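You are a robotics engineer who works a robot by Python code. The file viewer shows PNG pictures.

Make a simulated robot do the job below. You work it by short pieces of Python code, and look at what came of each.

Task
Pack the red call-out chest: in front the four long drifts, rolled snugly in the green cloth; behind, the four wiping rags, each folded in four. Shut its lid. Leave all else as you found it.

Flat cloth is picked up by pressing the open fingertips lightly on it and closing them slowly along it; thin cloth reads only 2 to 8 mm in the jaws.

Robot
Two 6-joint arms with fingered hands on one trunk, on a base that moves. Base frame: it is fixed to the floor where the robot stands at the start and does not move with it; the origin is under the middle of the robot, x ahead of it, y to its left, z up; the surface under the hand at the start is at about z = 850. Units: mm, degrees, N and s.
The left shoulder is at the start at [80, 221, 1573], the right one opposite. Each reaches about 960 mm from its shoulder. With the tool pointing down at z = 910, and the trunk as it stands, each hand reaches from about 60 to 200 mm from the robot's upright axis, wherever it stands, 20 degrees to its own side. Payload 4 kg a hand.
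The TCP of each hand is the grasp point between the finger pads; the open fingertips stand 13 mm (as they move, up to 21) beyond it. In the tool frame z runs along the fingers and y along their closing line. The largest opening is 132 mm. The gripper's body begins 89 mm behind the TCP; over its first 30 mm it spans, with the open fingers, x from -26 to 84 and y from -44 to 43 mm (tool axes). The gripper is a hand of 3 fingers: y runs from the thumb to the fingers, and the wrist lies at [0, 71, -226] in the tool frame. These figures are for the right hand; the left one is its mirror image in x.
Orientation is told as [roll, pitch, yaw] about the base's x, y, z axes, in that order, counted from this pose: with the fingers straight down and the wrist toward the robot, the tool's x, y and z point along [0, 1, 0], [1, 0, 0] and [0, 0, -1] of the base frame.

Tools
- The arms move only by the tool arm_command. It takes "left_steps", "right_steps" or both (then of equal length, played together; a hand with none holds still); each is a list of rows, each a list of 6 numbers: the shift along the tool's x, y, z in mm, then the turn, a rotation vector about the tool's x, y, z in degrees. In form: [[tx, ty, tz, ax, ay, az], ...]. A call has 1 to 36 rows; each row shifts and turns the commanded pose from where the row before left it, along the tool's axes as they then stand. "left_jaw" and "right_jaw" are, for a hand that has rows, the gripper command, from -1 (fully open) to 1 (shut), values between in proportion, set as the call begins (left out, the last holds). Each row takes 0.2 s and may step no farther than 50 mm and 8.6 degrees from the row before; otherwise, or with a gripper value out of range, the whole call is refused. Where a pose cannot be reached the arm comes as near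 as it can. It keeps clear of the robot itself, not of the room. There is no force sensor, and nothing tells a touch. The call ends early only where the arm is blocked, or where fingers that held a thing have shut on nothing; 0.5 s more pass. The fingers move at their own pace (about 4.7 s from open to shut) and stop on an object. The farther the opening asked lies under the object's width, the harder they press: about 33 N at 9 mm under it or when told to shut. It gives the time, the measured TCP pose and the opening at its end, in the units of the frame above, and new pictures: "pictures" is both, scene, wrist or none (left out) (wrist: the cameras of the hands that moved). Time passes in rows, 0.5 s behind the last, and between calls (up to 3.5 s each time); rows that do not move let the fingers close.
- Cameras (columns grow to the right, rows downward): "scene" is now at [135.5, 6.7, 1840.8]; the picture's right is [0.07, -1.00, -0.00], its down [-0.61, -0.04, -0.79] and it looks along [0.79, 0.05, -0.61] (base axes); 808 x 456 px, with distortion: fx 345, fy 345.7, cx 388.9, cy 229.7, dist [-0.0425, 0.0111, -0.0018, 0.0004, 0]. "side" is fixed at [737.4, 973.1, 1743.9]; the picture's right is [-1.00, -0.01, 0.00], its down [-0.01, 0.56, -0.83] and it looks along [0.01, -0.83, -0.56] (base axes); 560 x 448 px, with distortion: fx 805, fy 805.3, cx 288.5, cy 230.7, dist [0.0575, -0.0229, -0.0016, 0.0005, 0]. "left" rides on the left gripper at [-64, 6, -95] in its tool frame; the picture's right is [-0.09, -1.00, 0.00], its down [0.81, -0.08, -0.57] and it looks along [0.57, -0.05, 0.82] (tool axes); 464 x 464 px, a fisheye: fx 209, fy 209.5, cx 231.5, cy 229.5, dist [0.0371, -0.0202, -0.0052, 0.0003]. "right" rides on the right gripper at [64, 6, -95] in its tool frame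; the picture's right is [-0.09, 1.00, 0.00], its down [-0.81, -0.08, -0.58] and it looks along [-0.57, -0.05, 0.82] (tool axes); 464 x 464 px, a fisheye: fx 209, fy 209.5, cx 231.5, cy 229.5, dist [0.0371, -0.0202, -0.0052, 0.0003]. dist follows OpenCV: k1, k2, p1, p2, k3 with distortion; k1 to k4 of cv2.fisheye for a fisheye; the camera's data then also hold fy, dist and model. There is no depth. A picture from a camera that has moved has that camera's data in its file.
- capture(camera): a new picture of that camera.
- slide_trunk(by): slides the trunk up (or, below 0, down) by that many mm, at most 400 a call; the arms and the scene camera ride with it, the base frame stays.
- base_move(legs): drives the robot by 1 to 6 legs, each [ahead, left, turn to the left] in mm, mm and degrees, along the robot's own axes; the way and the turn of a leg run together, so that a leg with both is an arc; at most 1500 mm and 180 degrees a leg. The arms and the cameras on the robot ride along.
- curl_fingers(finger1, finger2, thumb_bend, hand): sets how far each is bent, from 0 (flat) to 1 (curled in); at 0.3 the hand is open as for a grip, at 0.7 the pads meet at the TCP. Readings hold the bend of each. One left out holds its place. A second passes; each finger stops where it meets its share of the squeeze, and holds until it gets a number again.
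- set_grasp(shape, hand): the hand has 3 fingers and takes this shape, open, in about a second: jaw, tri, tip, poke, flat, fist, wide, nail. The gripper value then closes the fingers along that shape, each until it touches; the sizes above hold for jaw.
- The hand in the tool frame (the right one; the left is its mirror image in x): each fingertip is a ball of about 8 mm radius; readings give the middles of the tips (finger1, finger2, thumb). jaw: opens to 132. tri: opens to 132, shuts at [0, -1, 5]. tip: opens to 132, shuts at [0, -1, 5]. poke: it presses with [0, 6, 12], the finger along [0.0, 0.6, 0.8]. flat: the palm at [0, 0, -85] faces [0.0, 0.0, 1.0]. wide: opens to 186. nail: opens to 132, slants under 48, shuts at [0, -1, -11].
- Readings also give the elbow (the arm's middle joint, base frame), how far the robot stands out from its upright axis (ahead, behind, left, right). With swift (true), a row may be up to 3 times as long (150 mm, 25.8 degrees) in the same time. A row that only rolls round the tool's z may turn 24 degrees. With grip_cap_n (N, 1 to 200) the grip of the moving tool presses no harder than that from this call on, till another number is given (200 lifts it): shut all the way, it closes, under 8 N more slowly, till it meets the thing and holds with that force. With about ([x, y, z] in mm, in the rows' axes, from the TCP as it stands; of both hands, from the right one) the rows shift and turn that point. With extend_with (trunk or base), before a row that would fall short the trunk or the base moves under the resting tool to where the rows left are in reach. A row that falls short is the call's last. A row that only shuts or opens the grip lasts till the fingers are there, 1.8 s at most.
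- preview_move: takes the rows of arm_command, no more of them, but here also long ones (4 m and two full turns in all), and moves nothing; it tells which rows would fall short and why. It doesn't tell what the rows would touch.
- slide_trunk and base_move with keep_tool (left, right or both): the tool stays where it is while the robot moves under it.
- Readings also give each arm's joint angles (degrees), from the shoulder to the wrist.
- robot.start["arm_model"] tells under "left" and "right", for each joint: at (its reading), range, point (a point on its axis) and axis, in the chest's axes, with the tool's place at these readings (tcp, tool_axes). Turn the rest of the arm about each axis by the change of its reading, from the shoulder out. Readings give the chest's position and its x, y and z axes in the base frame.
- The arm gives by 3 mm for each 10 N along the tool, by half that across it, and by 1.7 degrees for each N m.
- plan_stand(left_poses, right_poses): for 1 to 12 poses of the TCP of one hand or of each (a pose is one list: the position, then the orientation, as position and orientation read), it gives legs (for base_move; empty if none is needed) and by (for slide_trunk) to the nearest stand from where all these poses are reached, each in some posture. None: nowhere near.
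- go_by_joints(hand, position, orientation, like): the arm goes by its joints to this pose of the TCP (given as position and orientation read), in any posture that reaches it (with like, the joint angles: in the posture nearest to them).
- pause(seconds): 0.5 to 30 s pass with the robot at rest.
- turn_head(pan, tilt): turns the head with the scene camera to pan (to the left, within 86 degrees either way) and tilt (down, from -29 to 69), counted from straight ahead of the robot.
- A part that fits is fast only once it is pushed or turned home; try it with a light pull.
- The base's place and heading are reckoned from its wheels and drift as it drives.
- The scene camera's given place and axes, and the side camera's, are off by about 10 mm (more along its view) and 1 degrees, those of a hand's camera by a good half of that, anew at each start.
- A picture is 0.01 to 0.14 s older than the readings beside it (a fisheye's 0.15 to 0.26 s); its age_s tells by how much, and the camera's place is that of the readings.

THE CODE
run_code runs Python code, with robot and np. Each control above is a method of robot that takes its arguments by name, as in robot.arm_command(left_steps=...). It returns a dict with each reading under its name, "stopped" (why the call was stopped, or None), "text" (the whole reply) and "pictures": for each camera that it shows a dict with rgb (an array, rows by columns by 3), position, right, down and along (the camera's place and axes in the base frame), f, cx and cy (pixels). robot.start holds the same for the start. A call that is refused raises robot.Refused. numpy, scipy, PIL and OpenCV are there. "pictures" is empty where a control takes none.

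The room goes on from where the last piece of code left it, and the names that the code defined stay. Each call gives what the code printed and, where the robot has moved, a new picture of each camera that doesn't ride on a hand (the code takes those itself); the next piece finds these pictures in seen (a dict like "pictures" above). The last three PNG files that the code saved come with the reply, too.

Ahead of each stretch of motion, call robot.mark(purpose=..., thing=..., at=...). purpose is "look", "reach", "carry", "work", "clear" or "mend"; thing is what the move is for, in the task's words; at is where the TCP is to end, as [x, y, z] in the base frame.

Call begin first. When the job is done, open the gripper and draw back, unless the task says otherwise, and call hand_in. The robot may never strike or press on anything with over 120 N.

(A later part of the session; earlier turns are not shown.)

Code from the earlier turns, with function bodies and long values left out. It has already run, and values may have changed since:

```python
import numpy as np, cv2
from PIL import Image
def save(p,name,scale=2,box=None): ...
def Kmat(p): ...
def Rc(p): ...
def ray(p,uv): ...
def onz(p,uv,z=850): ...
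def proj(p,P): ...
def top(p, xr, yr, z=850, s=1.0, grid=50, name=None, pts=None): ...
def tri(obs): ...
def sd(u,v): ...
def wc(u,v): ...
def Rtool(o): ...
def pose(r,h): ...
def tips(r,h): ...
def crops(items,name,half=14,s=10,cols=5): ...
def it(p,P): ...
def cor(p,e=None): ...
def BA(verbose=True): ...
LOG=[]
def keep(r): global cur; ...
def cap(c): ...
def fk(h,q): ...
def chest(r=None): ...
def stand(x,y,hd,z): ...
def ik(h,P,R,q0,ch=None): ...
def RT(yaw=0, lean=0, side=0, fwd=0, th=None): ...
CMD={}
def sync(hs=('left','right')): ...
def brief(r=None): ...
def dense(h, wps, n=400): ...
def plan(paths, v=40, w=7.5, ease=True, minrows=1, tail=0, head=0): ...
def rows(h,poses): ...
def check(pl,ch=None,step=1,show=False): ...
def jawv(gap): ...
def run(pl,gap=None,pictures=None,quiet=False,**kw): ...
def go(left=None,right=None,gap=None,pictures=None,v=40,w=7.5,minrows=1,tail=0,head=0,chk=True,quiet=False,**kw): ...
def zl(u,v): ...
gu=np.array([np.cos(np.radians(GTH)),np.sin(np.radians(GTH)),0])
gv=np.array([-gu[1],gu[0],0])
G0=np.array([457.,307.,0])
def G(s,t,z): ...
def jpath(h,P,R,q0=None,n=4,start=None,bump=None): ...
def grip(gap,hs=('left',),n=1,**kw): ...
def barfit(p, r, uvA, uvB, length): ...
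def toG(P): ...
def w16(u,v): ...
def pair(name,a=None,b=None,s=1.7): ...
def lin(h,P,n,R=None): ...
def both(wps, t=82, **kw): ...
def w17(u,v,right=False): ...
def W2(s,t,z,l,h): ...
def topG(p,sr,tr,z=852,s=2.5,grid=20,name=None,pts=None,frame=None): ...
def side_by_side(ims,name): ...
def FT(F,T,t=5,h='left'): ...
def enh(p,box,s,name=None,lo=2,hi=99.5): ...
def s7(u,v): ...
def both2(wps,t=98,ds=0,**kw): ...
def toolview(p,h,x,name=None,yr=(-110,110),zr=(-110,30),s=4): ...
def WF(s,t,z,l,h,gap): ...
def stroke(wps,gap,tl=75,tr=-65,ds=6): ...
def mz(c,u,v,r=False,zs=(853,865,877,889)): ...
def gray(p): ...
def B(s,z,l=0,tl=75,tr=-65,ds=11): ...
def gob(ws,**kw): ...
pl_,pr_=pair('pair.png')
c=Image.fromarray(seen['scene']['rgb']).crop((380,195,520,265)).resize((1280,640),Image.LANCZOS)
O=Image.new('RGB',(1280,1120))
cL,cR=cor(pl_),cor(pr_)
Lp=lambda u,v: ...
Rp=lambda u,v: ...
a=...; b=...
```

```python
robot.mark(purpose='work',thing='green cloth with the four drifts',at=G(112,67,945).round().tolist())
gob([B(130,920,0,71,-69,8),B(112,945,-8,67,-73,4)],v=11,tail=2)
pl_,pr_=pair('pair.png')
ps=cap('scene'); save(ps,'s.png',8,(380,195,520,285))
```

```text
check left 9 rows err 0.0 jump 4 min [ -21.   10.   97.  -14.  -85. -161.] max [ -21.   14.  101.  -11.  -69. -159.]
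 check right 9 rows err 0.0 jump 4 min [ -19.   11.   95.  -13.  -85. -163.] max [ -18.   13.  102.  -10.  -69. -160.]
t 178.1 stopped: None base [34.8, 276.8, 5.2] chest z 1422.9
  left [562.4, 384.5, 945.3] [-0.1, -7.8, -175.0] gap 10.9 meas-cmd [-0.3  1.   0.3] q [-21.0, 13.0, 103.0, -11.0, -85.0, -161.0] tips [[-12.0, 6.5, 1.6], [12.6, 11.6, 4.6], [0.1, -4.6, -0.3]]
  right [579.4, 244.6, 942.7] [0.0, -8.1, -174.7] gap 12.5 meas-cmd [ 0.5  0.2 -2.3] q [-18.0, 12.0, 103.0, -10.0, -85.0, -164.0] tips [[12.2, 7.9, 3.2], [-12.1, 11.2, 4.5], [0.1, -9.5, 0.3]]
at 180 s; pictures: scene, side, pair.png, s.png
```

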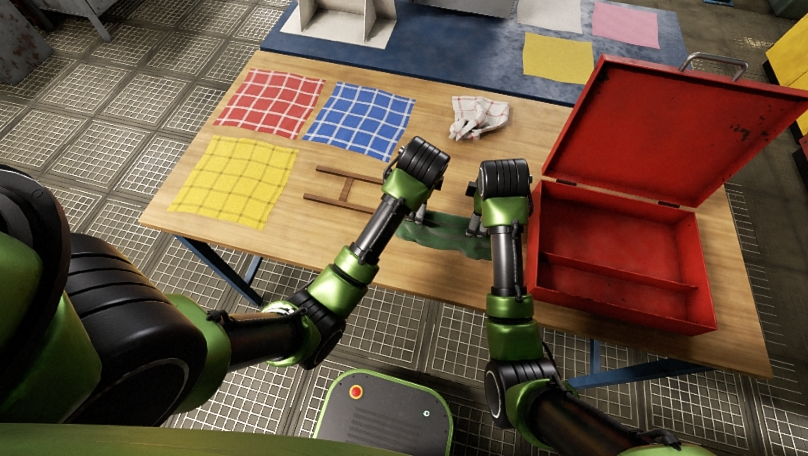

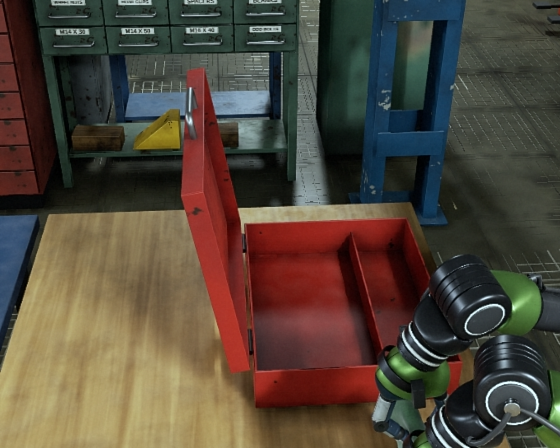

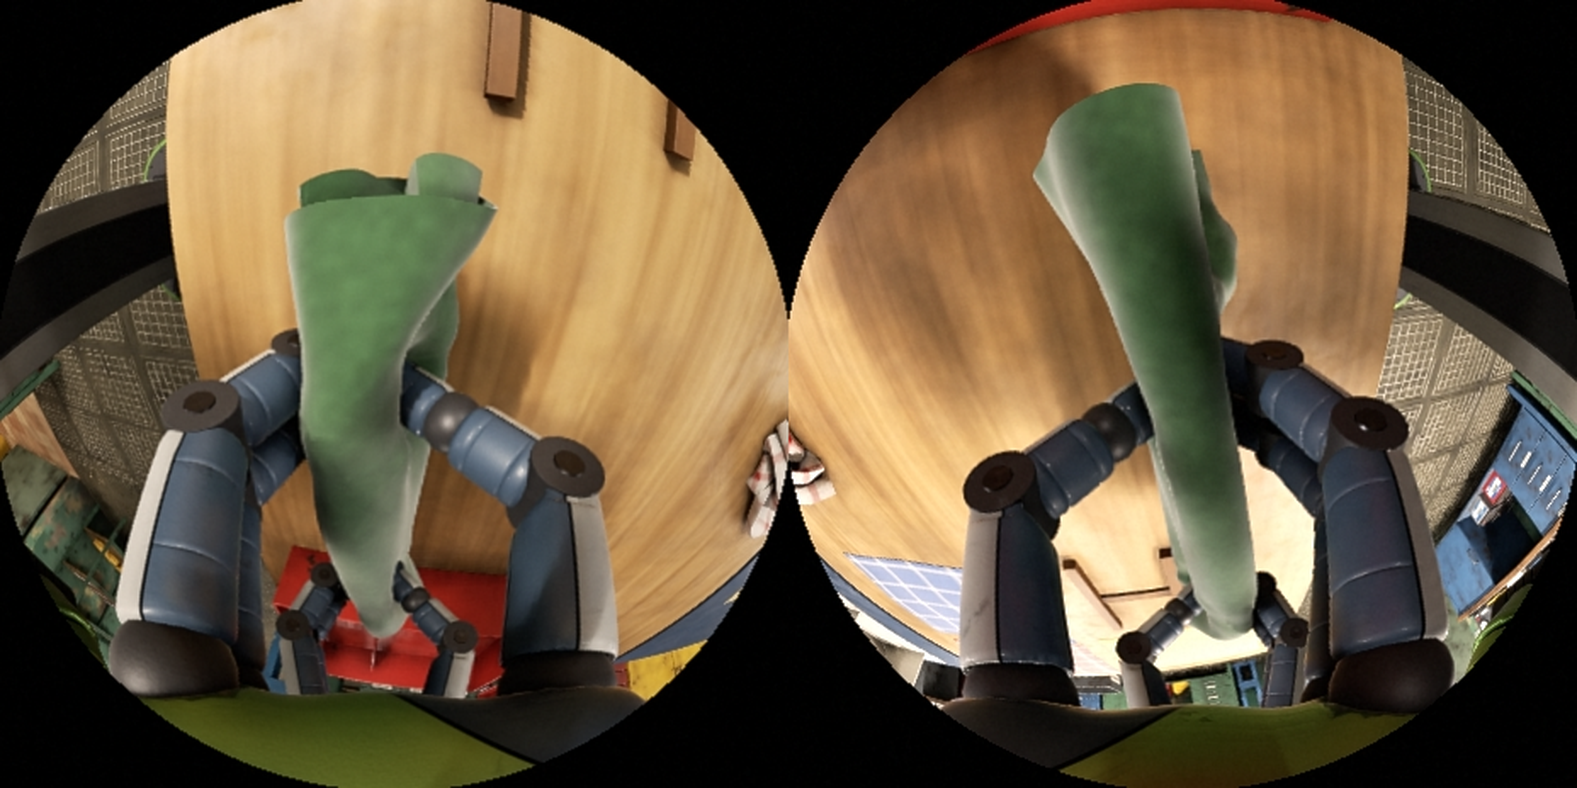

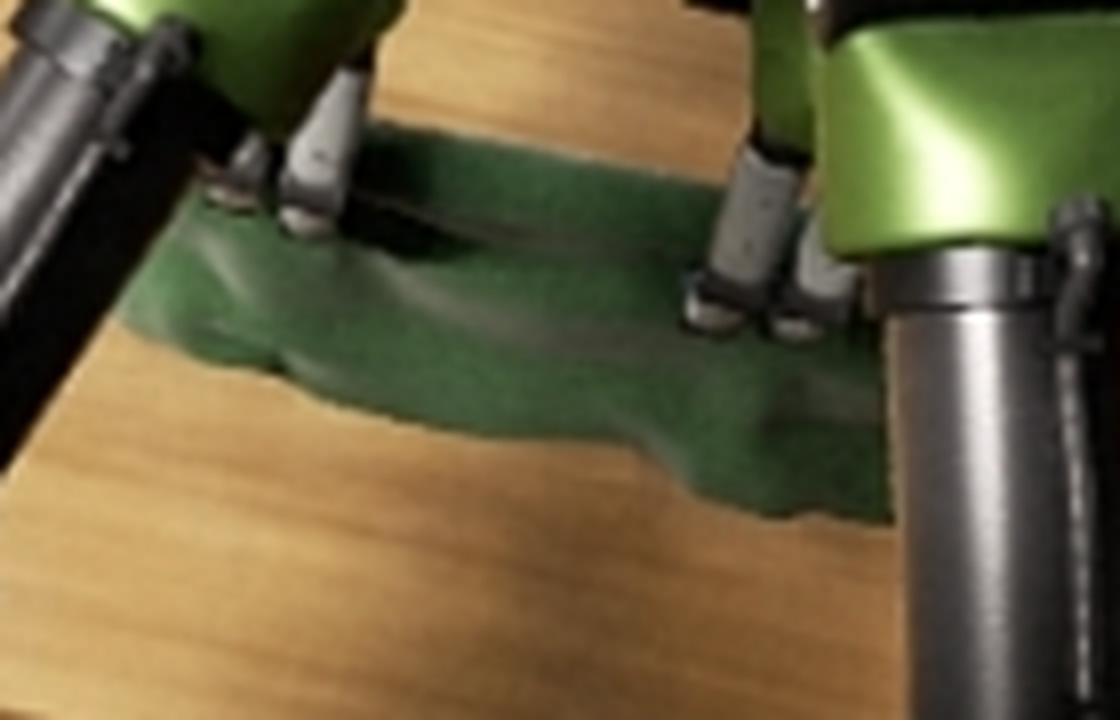

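```python
robot.mark(purpose='work',thing='green cloth with the four drifts',at=G(180,65,864).round().tolist())
BB=lambda s,z,l=0:B(s,z,l,65,-75,4)
gob([BB(128,922,-6),BB(160,893,-2),BB(178,878,0)],v=13,quiet=True)
pl={h:[CMD[h]]*4+lin(h,BB(181,875)[i][0],2) for i,h in enumerate(('left','right'))}
for i,h in enumerate(('left','right')):
    P,R=pl[h][-1]; pl[h]+=[(P-[0,0,d],R) for d in(4,8,12)]
run(pl,gap=46)
pl_,pr_=pair('pair.png')
```

```text
check left 9 rows err 0.0 jump 3 min [ -21.   13.   85.  -14.  -84. -161.] max [ -20.   16.  101.  -11.  -64. -158.]
 check right 9 rows err 0.0 jump 3 min [ -18.   13.   86.  -12.  -84. -163.] max [ -17.   15.  101.  -10.  -64. -162.]
t 187.5 stopped: None base [34.8, 276.8, 5.1] chest z 1423.1
  left [631.4, 387.7, 864.7] [0.1, 0.1, -174.9] gap 47.9 meas-cmd [-0.2  0.2  1.7] q [-20.0, 16.0, 84.0, -14.0, -62.0, -158.0] tips [[-12.3, 31.1, 4.7], [11.1, 31.1, 4.6], [0.2, -32.6, 4.6]]
  right [649.9, 249.5, 866.1] [-0.1, 0.2, -174.8] gap 48.0 meas-cmd [2.1 1.1 3.1] q [-17.0, 15.0, 84.0, -12.0, -61.0, -161.0] tips [[11.7, 31.8, 4.5], [-12.2, 32.7, 4.6], [0.2, -33.1, 4.3]]
at 188 s; pictures: scene, side, pair.png
```

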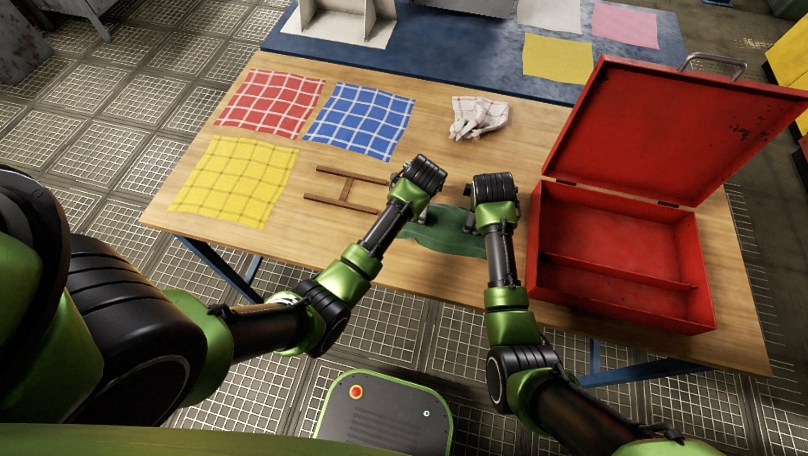

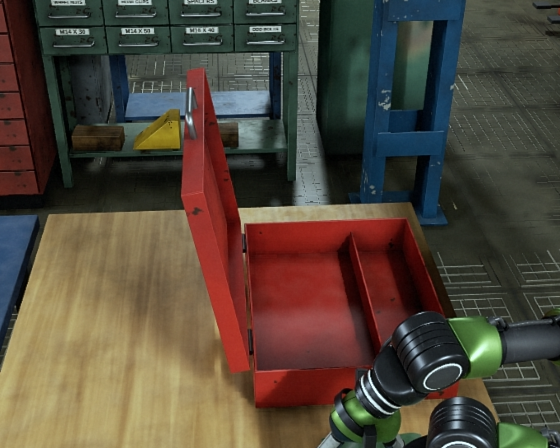

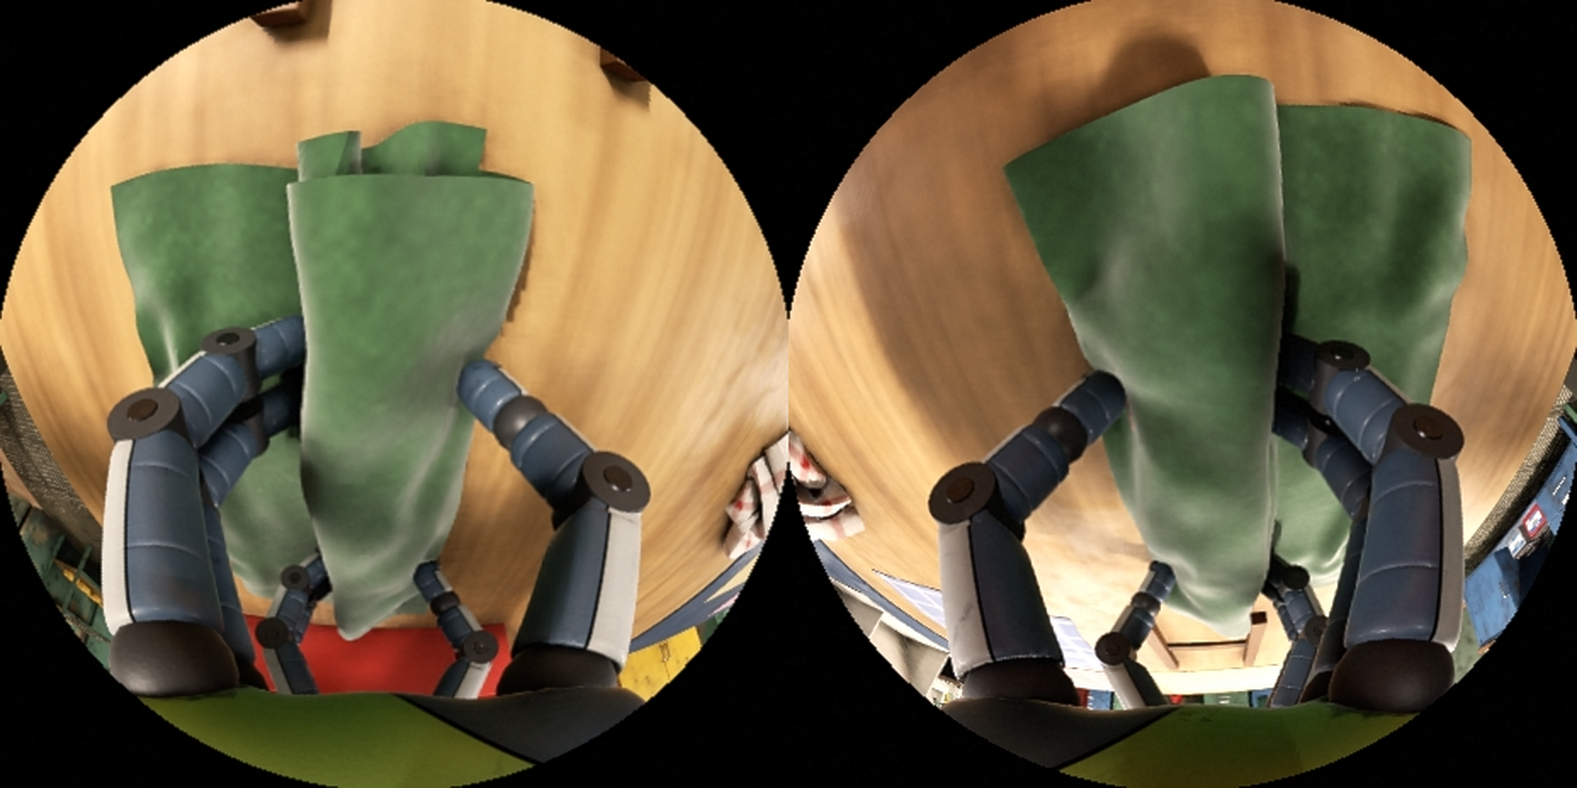

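```python
cL,cR=cor(pl_),cor(pr_)
for n,a in [('tail L',(111,186)),('inner rear',(298,143)),('inner front',(486,129)),('outer front',(533,185)),('front mid',(505,320)),('front mid2',(462,480)),('rear end',(289,185)),('rear mid',(302,480))]:
    print(n,mz(cL,*a))
for n,a in [('outer front',(1004,168)),('rear',(1275,85)),('tail',(1470,140)),('front mid',(1065,310)),('front mid2',(1120,470)),('rear mid',(1274,450))]:
    print(n,mz(cR,*a,True))
def profile(pa,pb,sr,tr,zr=(850,905),frame=None,st=4):
    O,u,v=(G0,gu,gv) if frame is None else frame
    ca,cb=cor(pa),cor(pb); ga,gb=gray(pa),gray(pb)
    S=np.arange(*sr,1.); T=np.arange(*tr,1.); SS,TT=np.meshgrid(S,T,indexing='ij'); sc=[]
    for z in np.arange(*zr,1.):
        P=O+SS.reshape(-1,1)*u+TT.reshape(-1,1)*v+[0,0,z]
        A=[cv2.remap(g,*[proj(c,P)[:,i].reshape(SS.shape).astype(np.float32) for i in(0,1)],cv2.INTER_CUBIC) for g,c in((ga,ca),(gb,cb))]
        f=lambda a:np.convolve(a.mean(1),np.ones(5)/5,'same')
        sc.append(f(A[0]*A[1])/np.sqrt(f(A[0]**2)*f(A[1]**2)))
    sc=np.array(sc)
    print(' | '.join('%d %d %.2f'%(S[i],zr[0]+sc[:,i].argmax(),sc[:,i].max()) for i in range(3,len(S)-3,st)))
profile(pl_,pr_,(130,225),(-45,35))
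side_by_side([enh(pl_,(55,60,330,390),2.8),enh(pr_,(115,35,410,390),2.8)],'a.png')
```

```text
tail L [[80.0, 130.0], [91.0, 130.0], [102.0, 130.0], [113.0, 130.0]]
inner rear [[149.0, 136.0], [152.0, 135.0], [155.0, 134.0], [158.0, 133.0]]
inner front [[200.0, 144.0], [197.0, 143.0], [195.0, 141.0], [192.0, 139.0]]
outer front [[216.0, 131.0], [212.0, 131.0], [207.0, 131.0], [203.0, 130.0]]
front mid [[217.0, 87.0], [212.0, 92.0], [208.0, 96.0], [203.0, 101.0]]
front mid2 [[219.0, 8.0], [214.0, 22.0], [209.0, 36.0], [204.0, 49.0]]
rear end [[147.0, 123.0], [150.0, 124.0], [153.0, 125.0], [157.0, 125.0]]
rear mid [[145.0, 0.0], [149.0, 15.0], [152.0, 30.0], [156.0, 44.0]]
outer front [[233.0, -149.0], [227.0, -148.0], [221.0, -146.0], [215.0, -145.0]]
rear [[153.0, -163.0], [156.0, -161.0], [159.0, -158.0], [162.0, -155.0]]
tail [[83.0, -158.0], [94.0, -156.0], [105.0, -153.0], [116.0, -151.0]]
front mid [[223.0, -100.0], [218.0, -104.0], [213.0, -108.0], [209.0, -113.0]]
front mid2 [[219.0, -23.0], [214.0, -36.0], [210.0, -49.0], [206.0, -62.0]]
rear mid [[151.0, -30.0], [154.0, -42.0], [158.0, -55.0], [161.0, -67.0]]
133 876 0.25 | 137 874 0.33 | 141 852 0.44 | 145 901 0.32 | 149 900 0.43 | 153 902 0.24 | 157 857 0.70 | 161 858 0.89 | 165 855 0.75 | 169 890 0.74 | 173 867 0.78 | 177 865 0.72 | 181 879 0.77 | 185 877 0.85 | 189 887 0.60 | 193 894 0.47 | 197 894 0.48 | 201 864 0.70 | 205 864 0.63 | 209 863 0.36 | 213 868 0.35 | 217 895 0.14 | 221 871 0.32
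at 188 s; pictures: a.png
```

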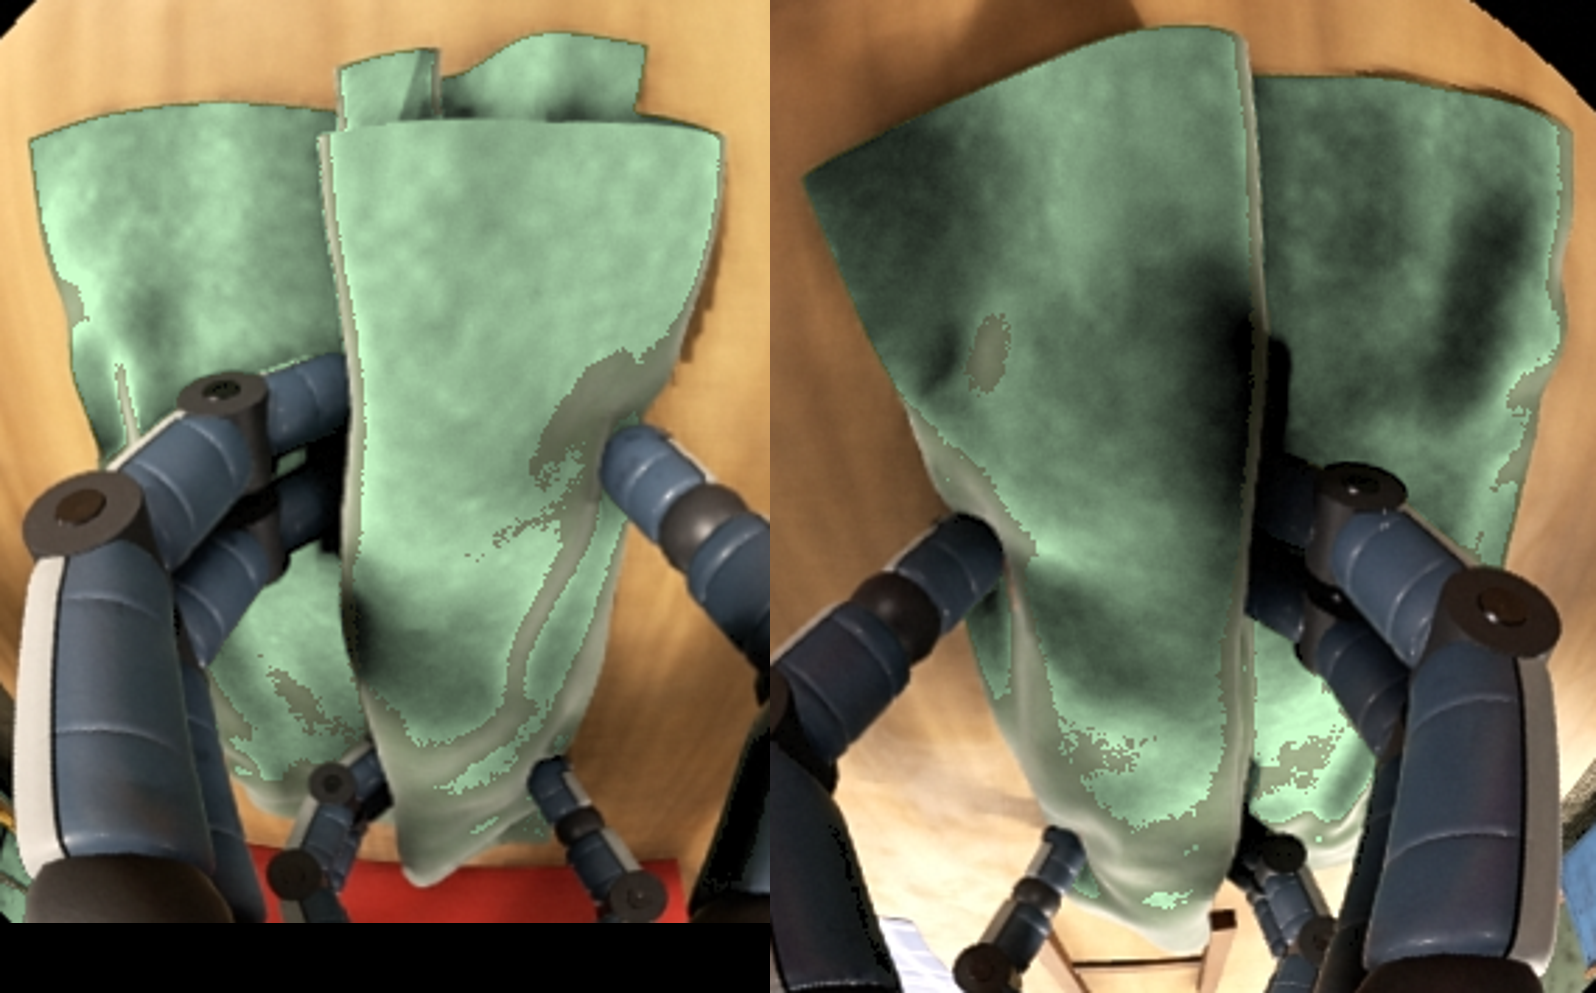

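```python
robot.mark(purpose='work',thing='green cloth with the four drifts',at=G(170,65,868).round().tolist())
# thumb rises clear (lean back) while the fingertips stay on the tail and draw it back
def FF(s,z,l,gap,tl=65,tr=-75,ds=4): return (WF(s,tl,z,l,'left',gap),WF(s+ds,tr,z,l,'right',gap))
gob([FF(143,858,4,62),FF(133,858,8,76),FF(122,858,10,88)],gap=88,v=4,w=2,minrows=7)
pl_,pr_=pair('pair.png')
```

```text
check left 7 rows err 0.0 jump 2 min [ -22.   10.   82.  -20.  -60. -157.] max [ -20.   16.   90.  -15.  -54. -153.]
 check right 7 rows err 0.0 jump 2 min [ -18.    9.   83.  -18.  -60. -161.] max [ -17.   15.   91.  -13.  -53. -157.]
t 190.0 stopped: None base [34.8, 276.8, 5.1] chest z 1423.0
  left [622.2, 386.5, 873.6] [0.1, 9.7, -175.0] gap 88.1 meas-cmd [-0.8 -0.3  1.6] q [-22.0, 9.0, 92.0, -20.0, -55.0, -154.0] tips [[-12.8, 52.6, 4.8], [12.0, 53.1, 5.1], [-0.1, -53.1, 4.9]]
  right [640.3, 248.7, 873.4] [0.0, 9.7, -174.8] gap 88.6 meas-cmd [1.1 1.  1.4] q [-18.0, 8.0, 92.0, -17.0, -54.0, -157.0] tips [[12.2, 52.8, 4.4], [-12.6, 52.7, 4.6], [0.0, -53.1, 3.9]]
at 190 s; pictures: scene, side, pair.png
```

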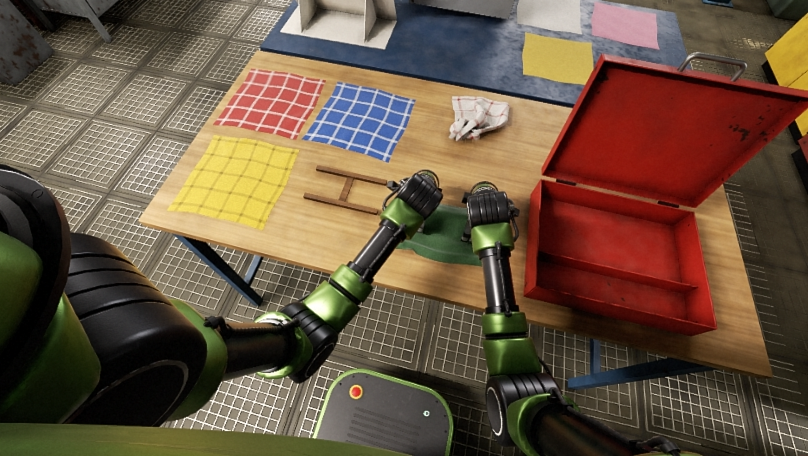

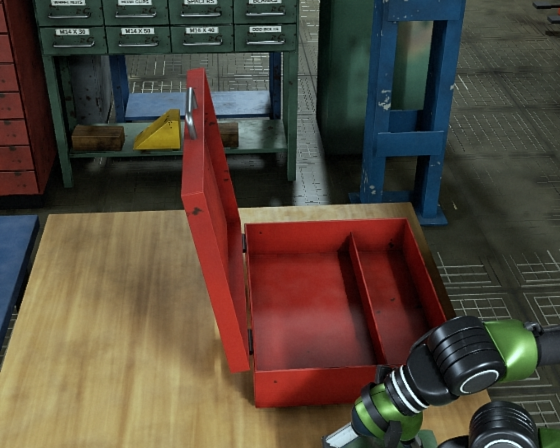

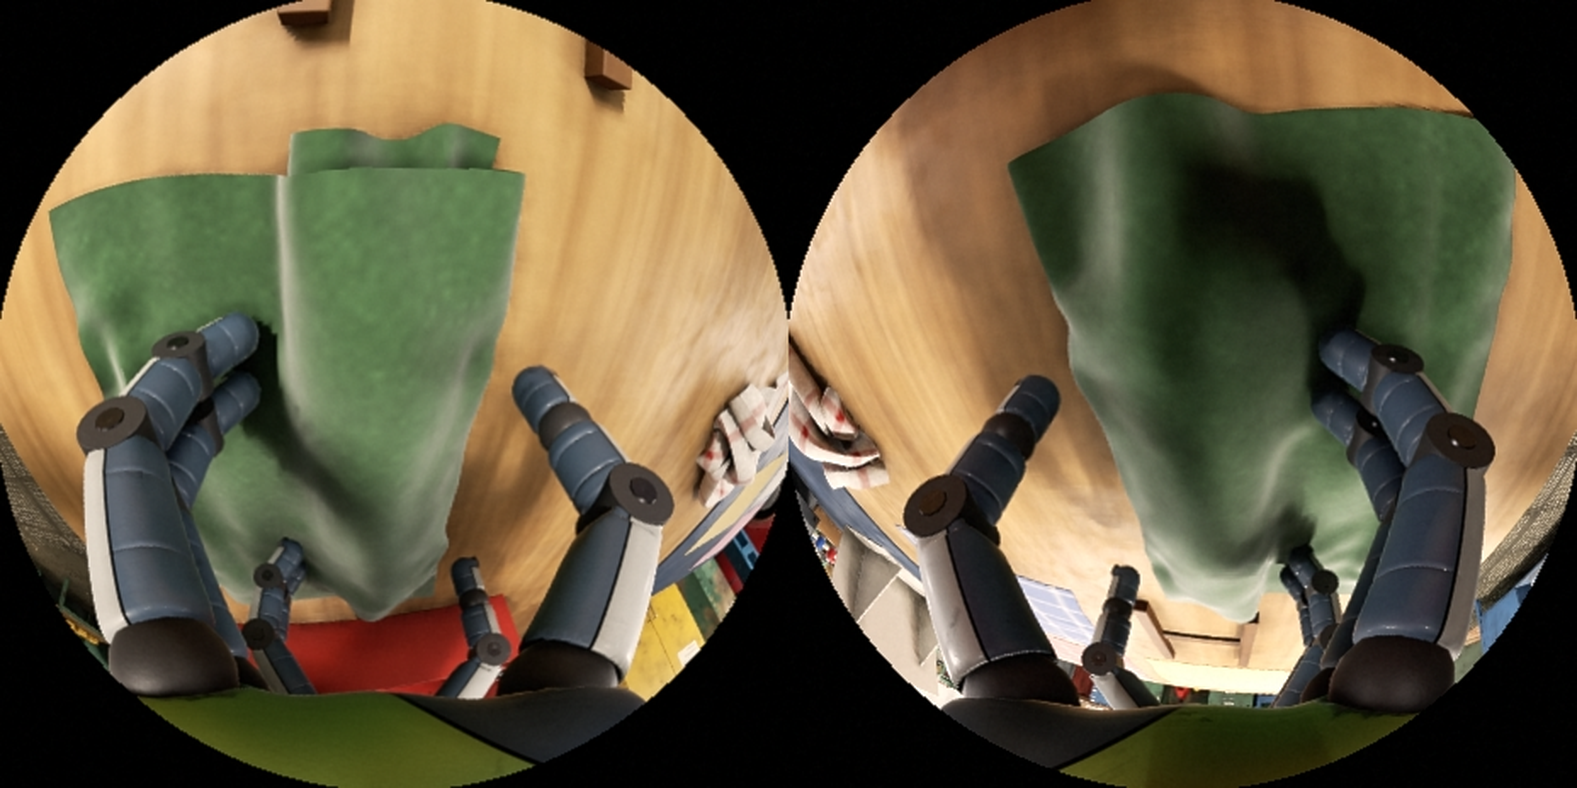

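```python
cL,cR=cor(pl_),cor(pr_)
for n,a in [('tail L',(50,212)),('inner rear',(291,134)),('inner front',(499,139)),('outer front',(524,175)),('front mid',(505,320)),('front mid2',(460,470)),('rear end',(281,180)),('rear mid',(290,400)),('rear mid',(310,500))]:
    print(n,mz(cL,*a))
for n,a in [('outer front',(1008,163)),('front',(1068,335)),('front mid2',(1112,460)),('ridge',(1170,94)),('rear mid',(1270,490))]:
    print(n,mz(cR,*a,True))
profile(pl_,pr_,(110,225),(-45,35))
side_by_side([enh(pl_,(25,60,330,390),2.6),enh(pr_,(115,35,430,390),2.6)],'a.png')
save(pl_,'L.png',4.5,(130,60,330,380)); save(pr_,'R.png',4.5,(115,35,350,380))
```

```text
tail L [[50.0, 126.0], [61.0, 127.0], [72.0, 127.0], [83.0, 127.0]]
inner rear [[140.0, 138.0], [141.0, 137.0], [143.0, 136.0], [144.0, 135.0]]
inner front [[203.0, 143.0], [197.0, 141.0], [192.0, 140.0], [186.0, 138.0]]
outer front [[214.0, 133.0], [207.0, 133.0], [200.0, 132.0], [194.0, 132.0]]
front mid [[218.0, 79.0], [211.0, 84.0], [204.0, 90.0], [197.0, 95.0]]
front mid2 [[217.0, -4.0], [210.0, 10.0], [203.0, 25.0], [196.0, 39.0]]
rear end [[137.0, 124.0], [139.0, 124.0], [141.0, 125.0], [142.0, 125.0]]
rear mid [[137.0, 44.0], [139.0, 53.0], [140.0, 62.0], [142.0, 71.0]]
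rear mid [[141.0, -20.0], [142.0, -4.0], [143.0, 12.0], [144.0, 28.0]]
outer front [[235.0, -152.0], [227.0, -150.0], [218.0, -149.0], [210.0, -148.0]]
front [[226.0, -84.0], [218.0, -89.0], [211.0, -95.0], [203.0, -101.0]]
front mid2 [[221.0, -15.0], [214.0, -29.0], [207.0, -42.0], [200.0, -55.0]]
ridge [[177.0, -163.0], [175.0, -160.0], [172.0, -158.0], [170.0, -155.0]]
rear mid [[144.0, -1.0], [145.0, -16.0], [147.0, -30.0], [148.0, -45.0]]
113 859 0.46 | 117 853 0.86 | 121 853 0.92 | 125 853 0.83 | 129 854 0.84 | 133 858 0.83 | 137 860 0.66 | 141 864 0.57 | 145 870 0.65 | 149 876 0.79 | 153 880 0.79 | 157 884 0.79 | 161 885 0.81 | 165 885 0.84 | 169 885 0.91 | 173 885 0.92 | 177 878 0.88 | 181 861 0.85 | 185 853 0.74 | 189 877 0.68 | 193 874 0.75 | 197 870 0.74 | 201 865 0.66 | 205 861 0.53 | 209 850 0.44 | 213 878 0.64 | 217 867 0.83 | 221 860 0.90
at 190 s; pictures: a.png, L.png, R.png
```

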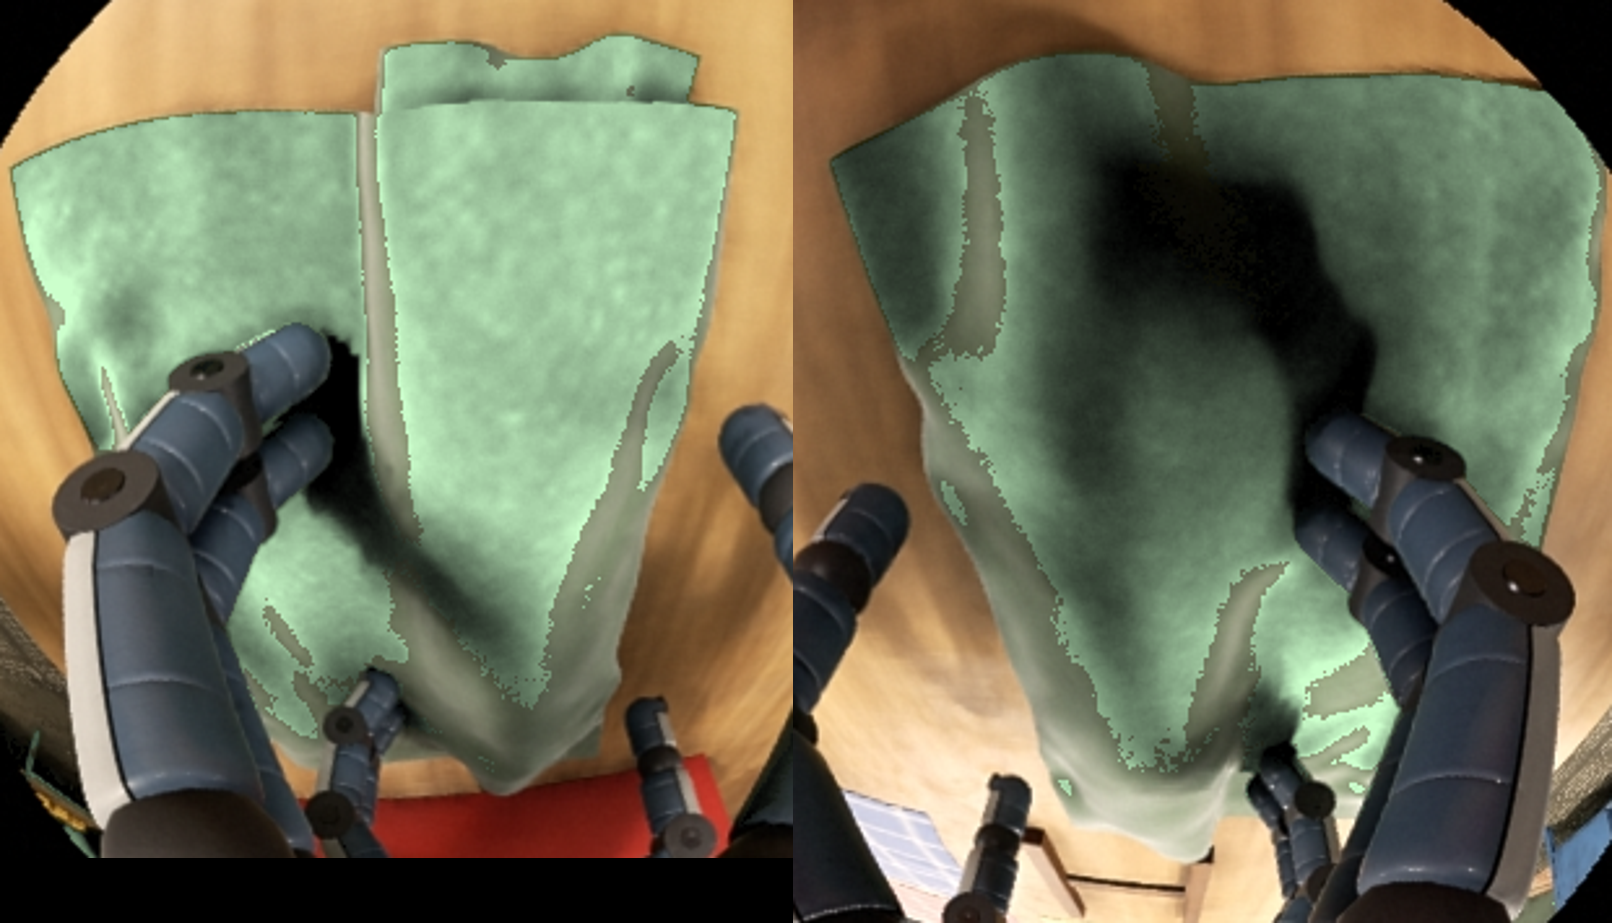

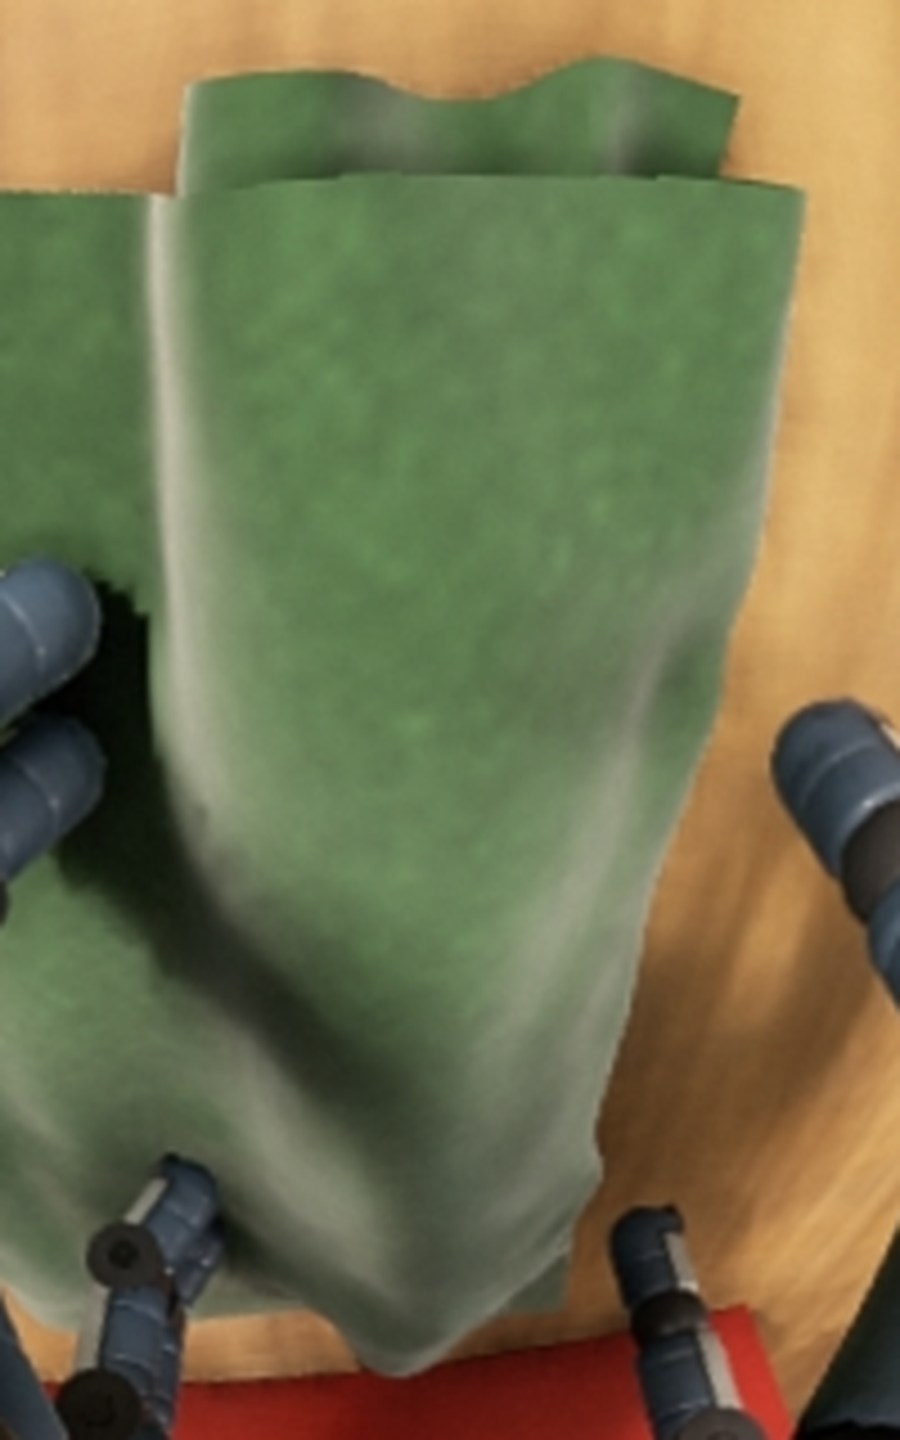

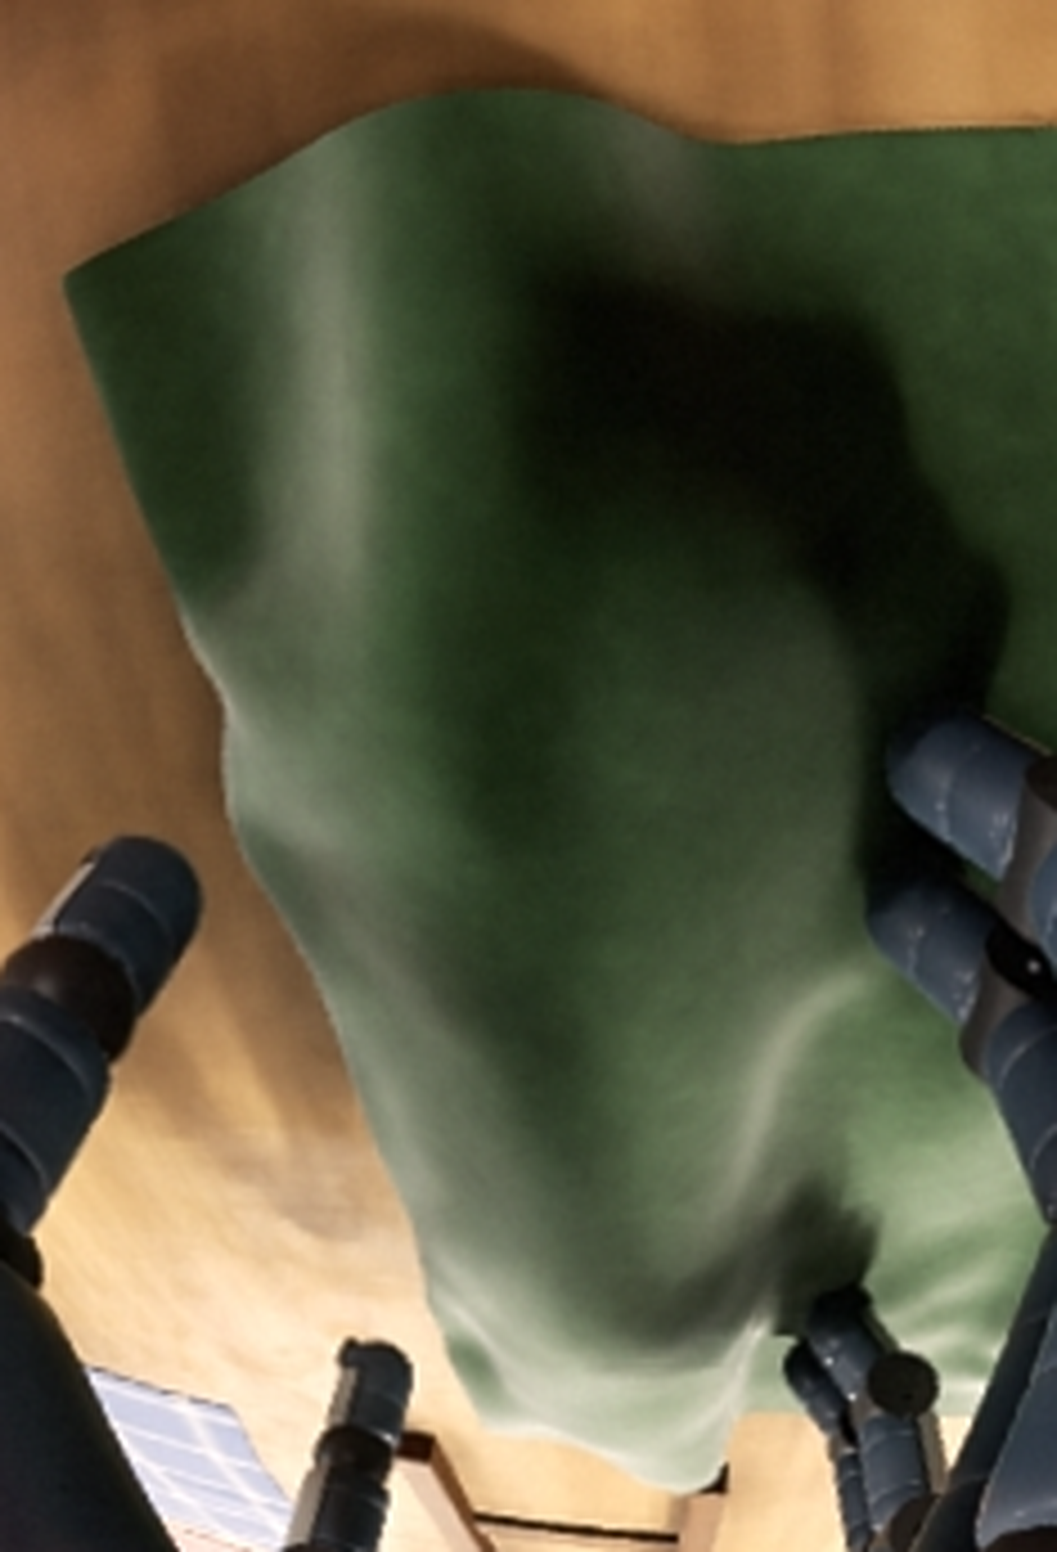

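```python
BB=lambda s,z,l=0:B(s,z,l,60,-72,6)
robot.mark(purpose='reach',thing='green cloth with the four drifts',at=G(175,60,868).round().tolist())
gob([BB(173,877,6),BB(175,868.5,0)],gap=80,v=6,w=4,quiet=True)
grip(0,('left','right'),n=12,grip_cap_n=20)
pl_,pr_=pair('pair.png')
```

```text
check left 4 rows err 0.0 jump 3 min [ -22.   11.   83.  -19.  -62. -157.] max [ -20.   16.   90.  -15.  -56. -154.]
 check right 4 rows err 0.0 jump 3 min [ -18.   10.   84.  -17.  -62. -161.] max [ -17.   16.   91.  -12.  -55. -158.]
t 198.6 stopped: None base [34.8, 276.8, 5.2] chest z 1423.0
  left [625.8, 381.8, 873.8] [0.2, 0.7, -175.0] gap 18.9 meas-cmd [-0.3 -0.2  5.3] q [-21.0, 15.0, 86.0, -15.0, -63.0, -157.0] tips [[-11.3, -2.4, 4.0], [12.3, -1.7, 3.7], [0.3, -35.2, 4.5]]
  right [644.1, 252.0, 873.5] [0.0, 0.6, -174.8] gap 23.1 meas-cmd [0.5 1.  5. ] q [-17.0, 15.0, 86.0, -13.0, -62.0, -161.0] tips [[11.5, -1.5, 5.2], [-12.9, -0.6, 4.5], [-1.1, -38.2, 4.2]]
at 199 s; pictures: scene, side, pair.png
```

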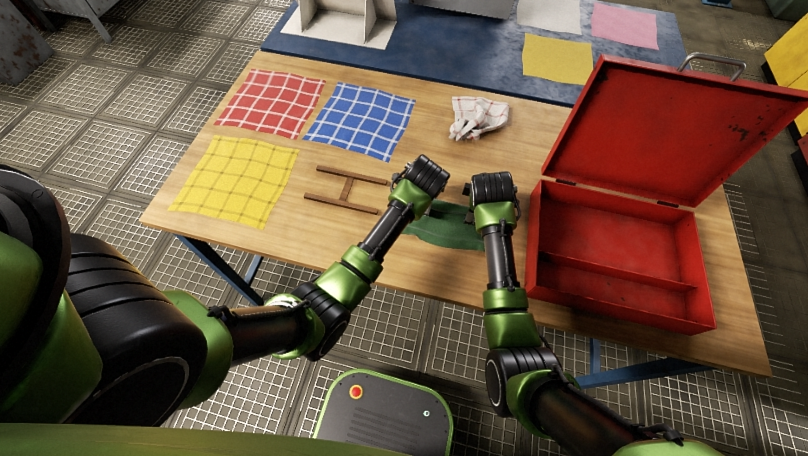

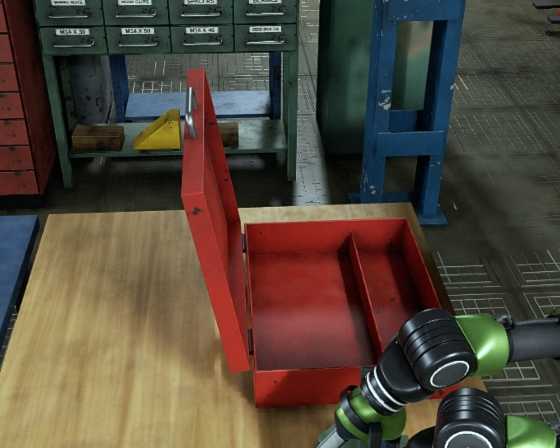

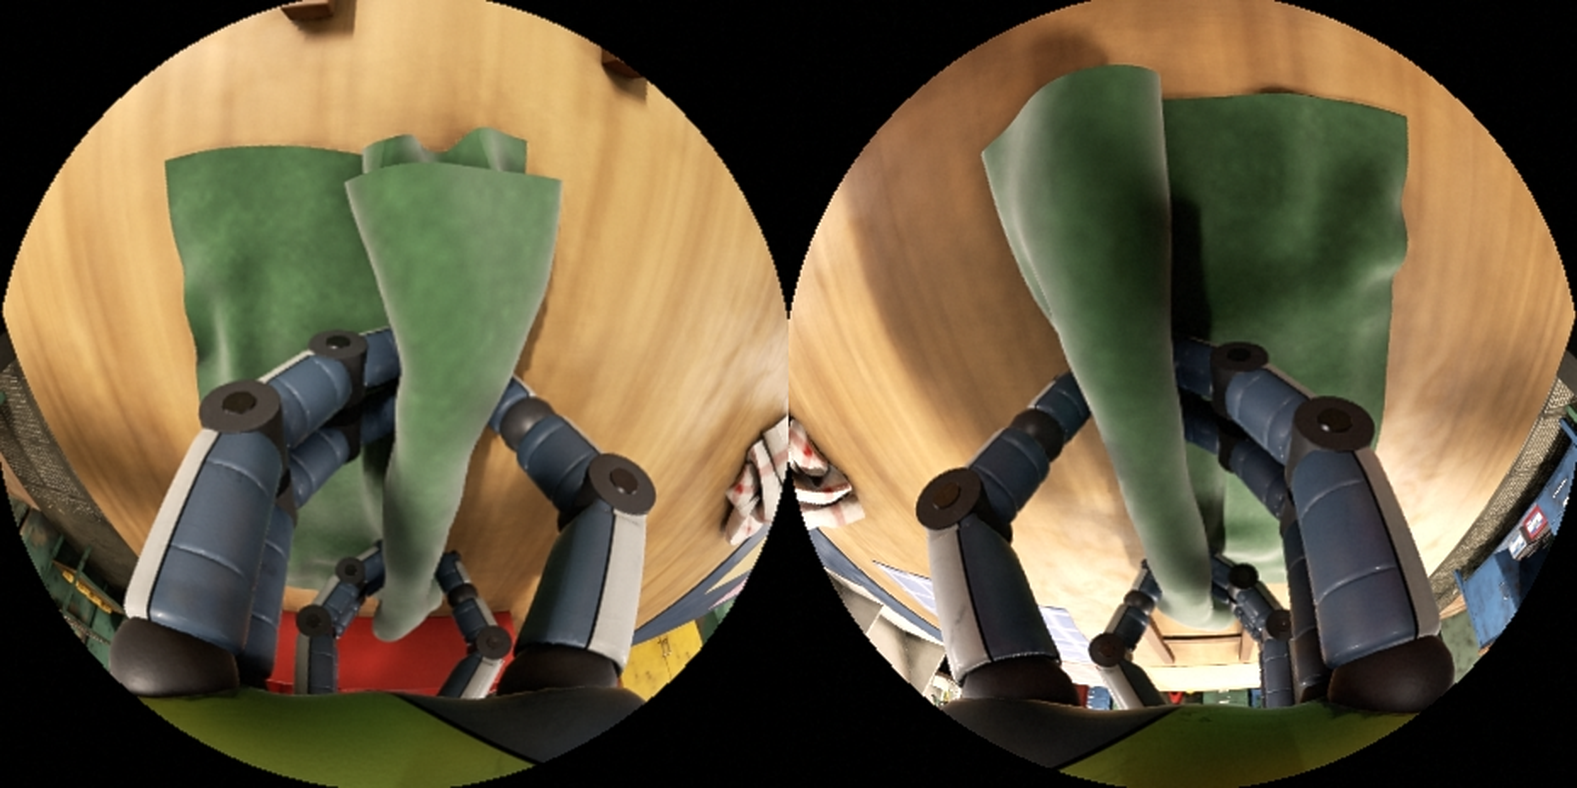

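```python
p0=robot.start['pictures']['scene']; p0['cam']='scene'
topG(p0,(-60,460),(-240,260),852,1.8,20,name='a.png')
cL,cR=cor(pl_),cor(pr_)
for n,a in [('tail L',(165,160)),('low ridge',(368,470)),('low ridge2',(380,520)),('front',(525,340)),('front2',(466,470))]:
    print(n,mz(cL,*a))
a=toolview(pr_,'left',0,s=4.5,yr=(-80,80),zr=(-70,50)); b=toolview(pl_,'right',0,s=4.5,yr=(-80,80),zr=(-70,50))
side_by_side([a,b],'tv.png')
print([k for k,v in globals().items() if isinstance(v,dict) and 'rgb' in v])
```

```text
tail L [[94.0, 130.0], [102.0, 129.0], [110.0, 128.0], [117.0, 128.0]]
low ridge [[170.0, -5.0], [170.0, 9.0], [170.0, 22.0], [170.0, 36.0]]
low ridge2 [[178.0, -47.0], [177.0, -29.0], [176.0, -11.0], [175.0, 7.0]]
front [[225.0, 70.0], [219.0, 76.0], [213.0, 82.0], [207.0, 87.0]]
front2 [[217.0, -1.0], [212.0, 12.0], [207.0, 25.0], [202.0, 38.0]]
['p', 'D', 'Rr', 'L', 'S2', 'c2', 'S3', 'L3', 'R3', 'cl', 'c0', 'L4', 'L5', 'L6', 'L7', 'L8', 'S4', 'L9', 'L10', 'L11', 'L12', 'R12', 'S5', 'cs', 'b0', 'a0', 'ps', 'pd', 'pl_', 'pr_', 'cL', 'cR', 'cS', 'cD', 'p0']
at 199 s; pictures: a.png, tv.png
```

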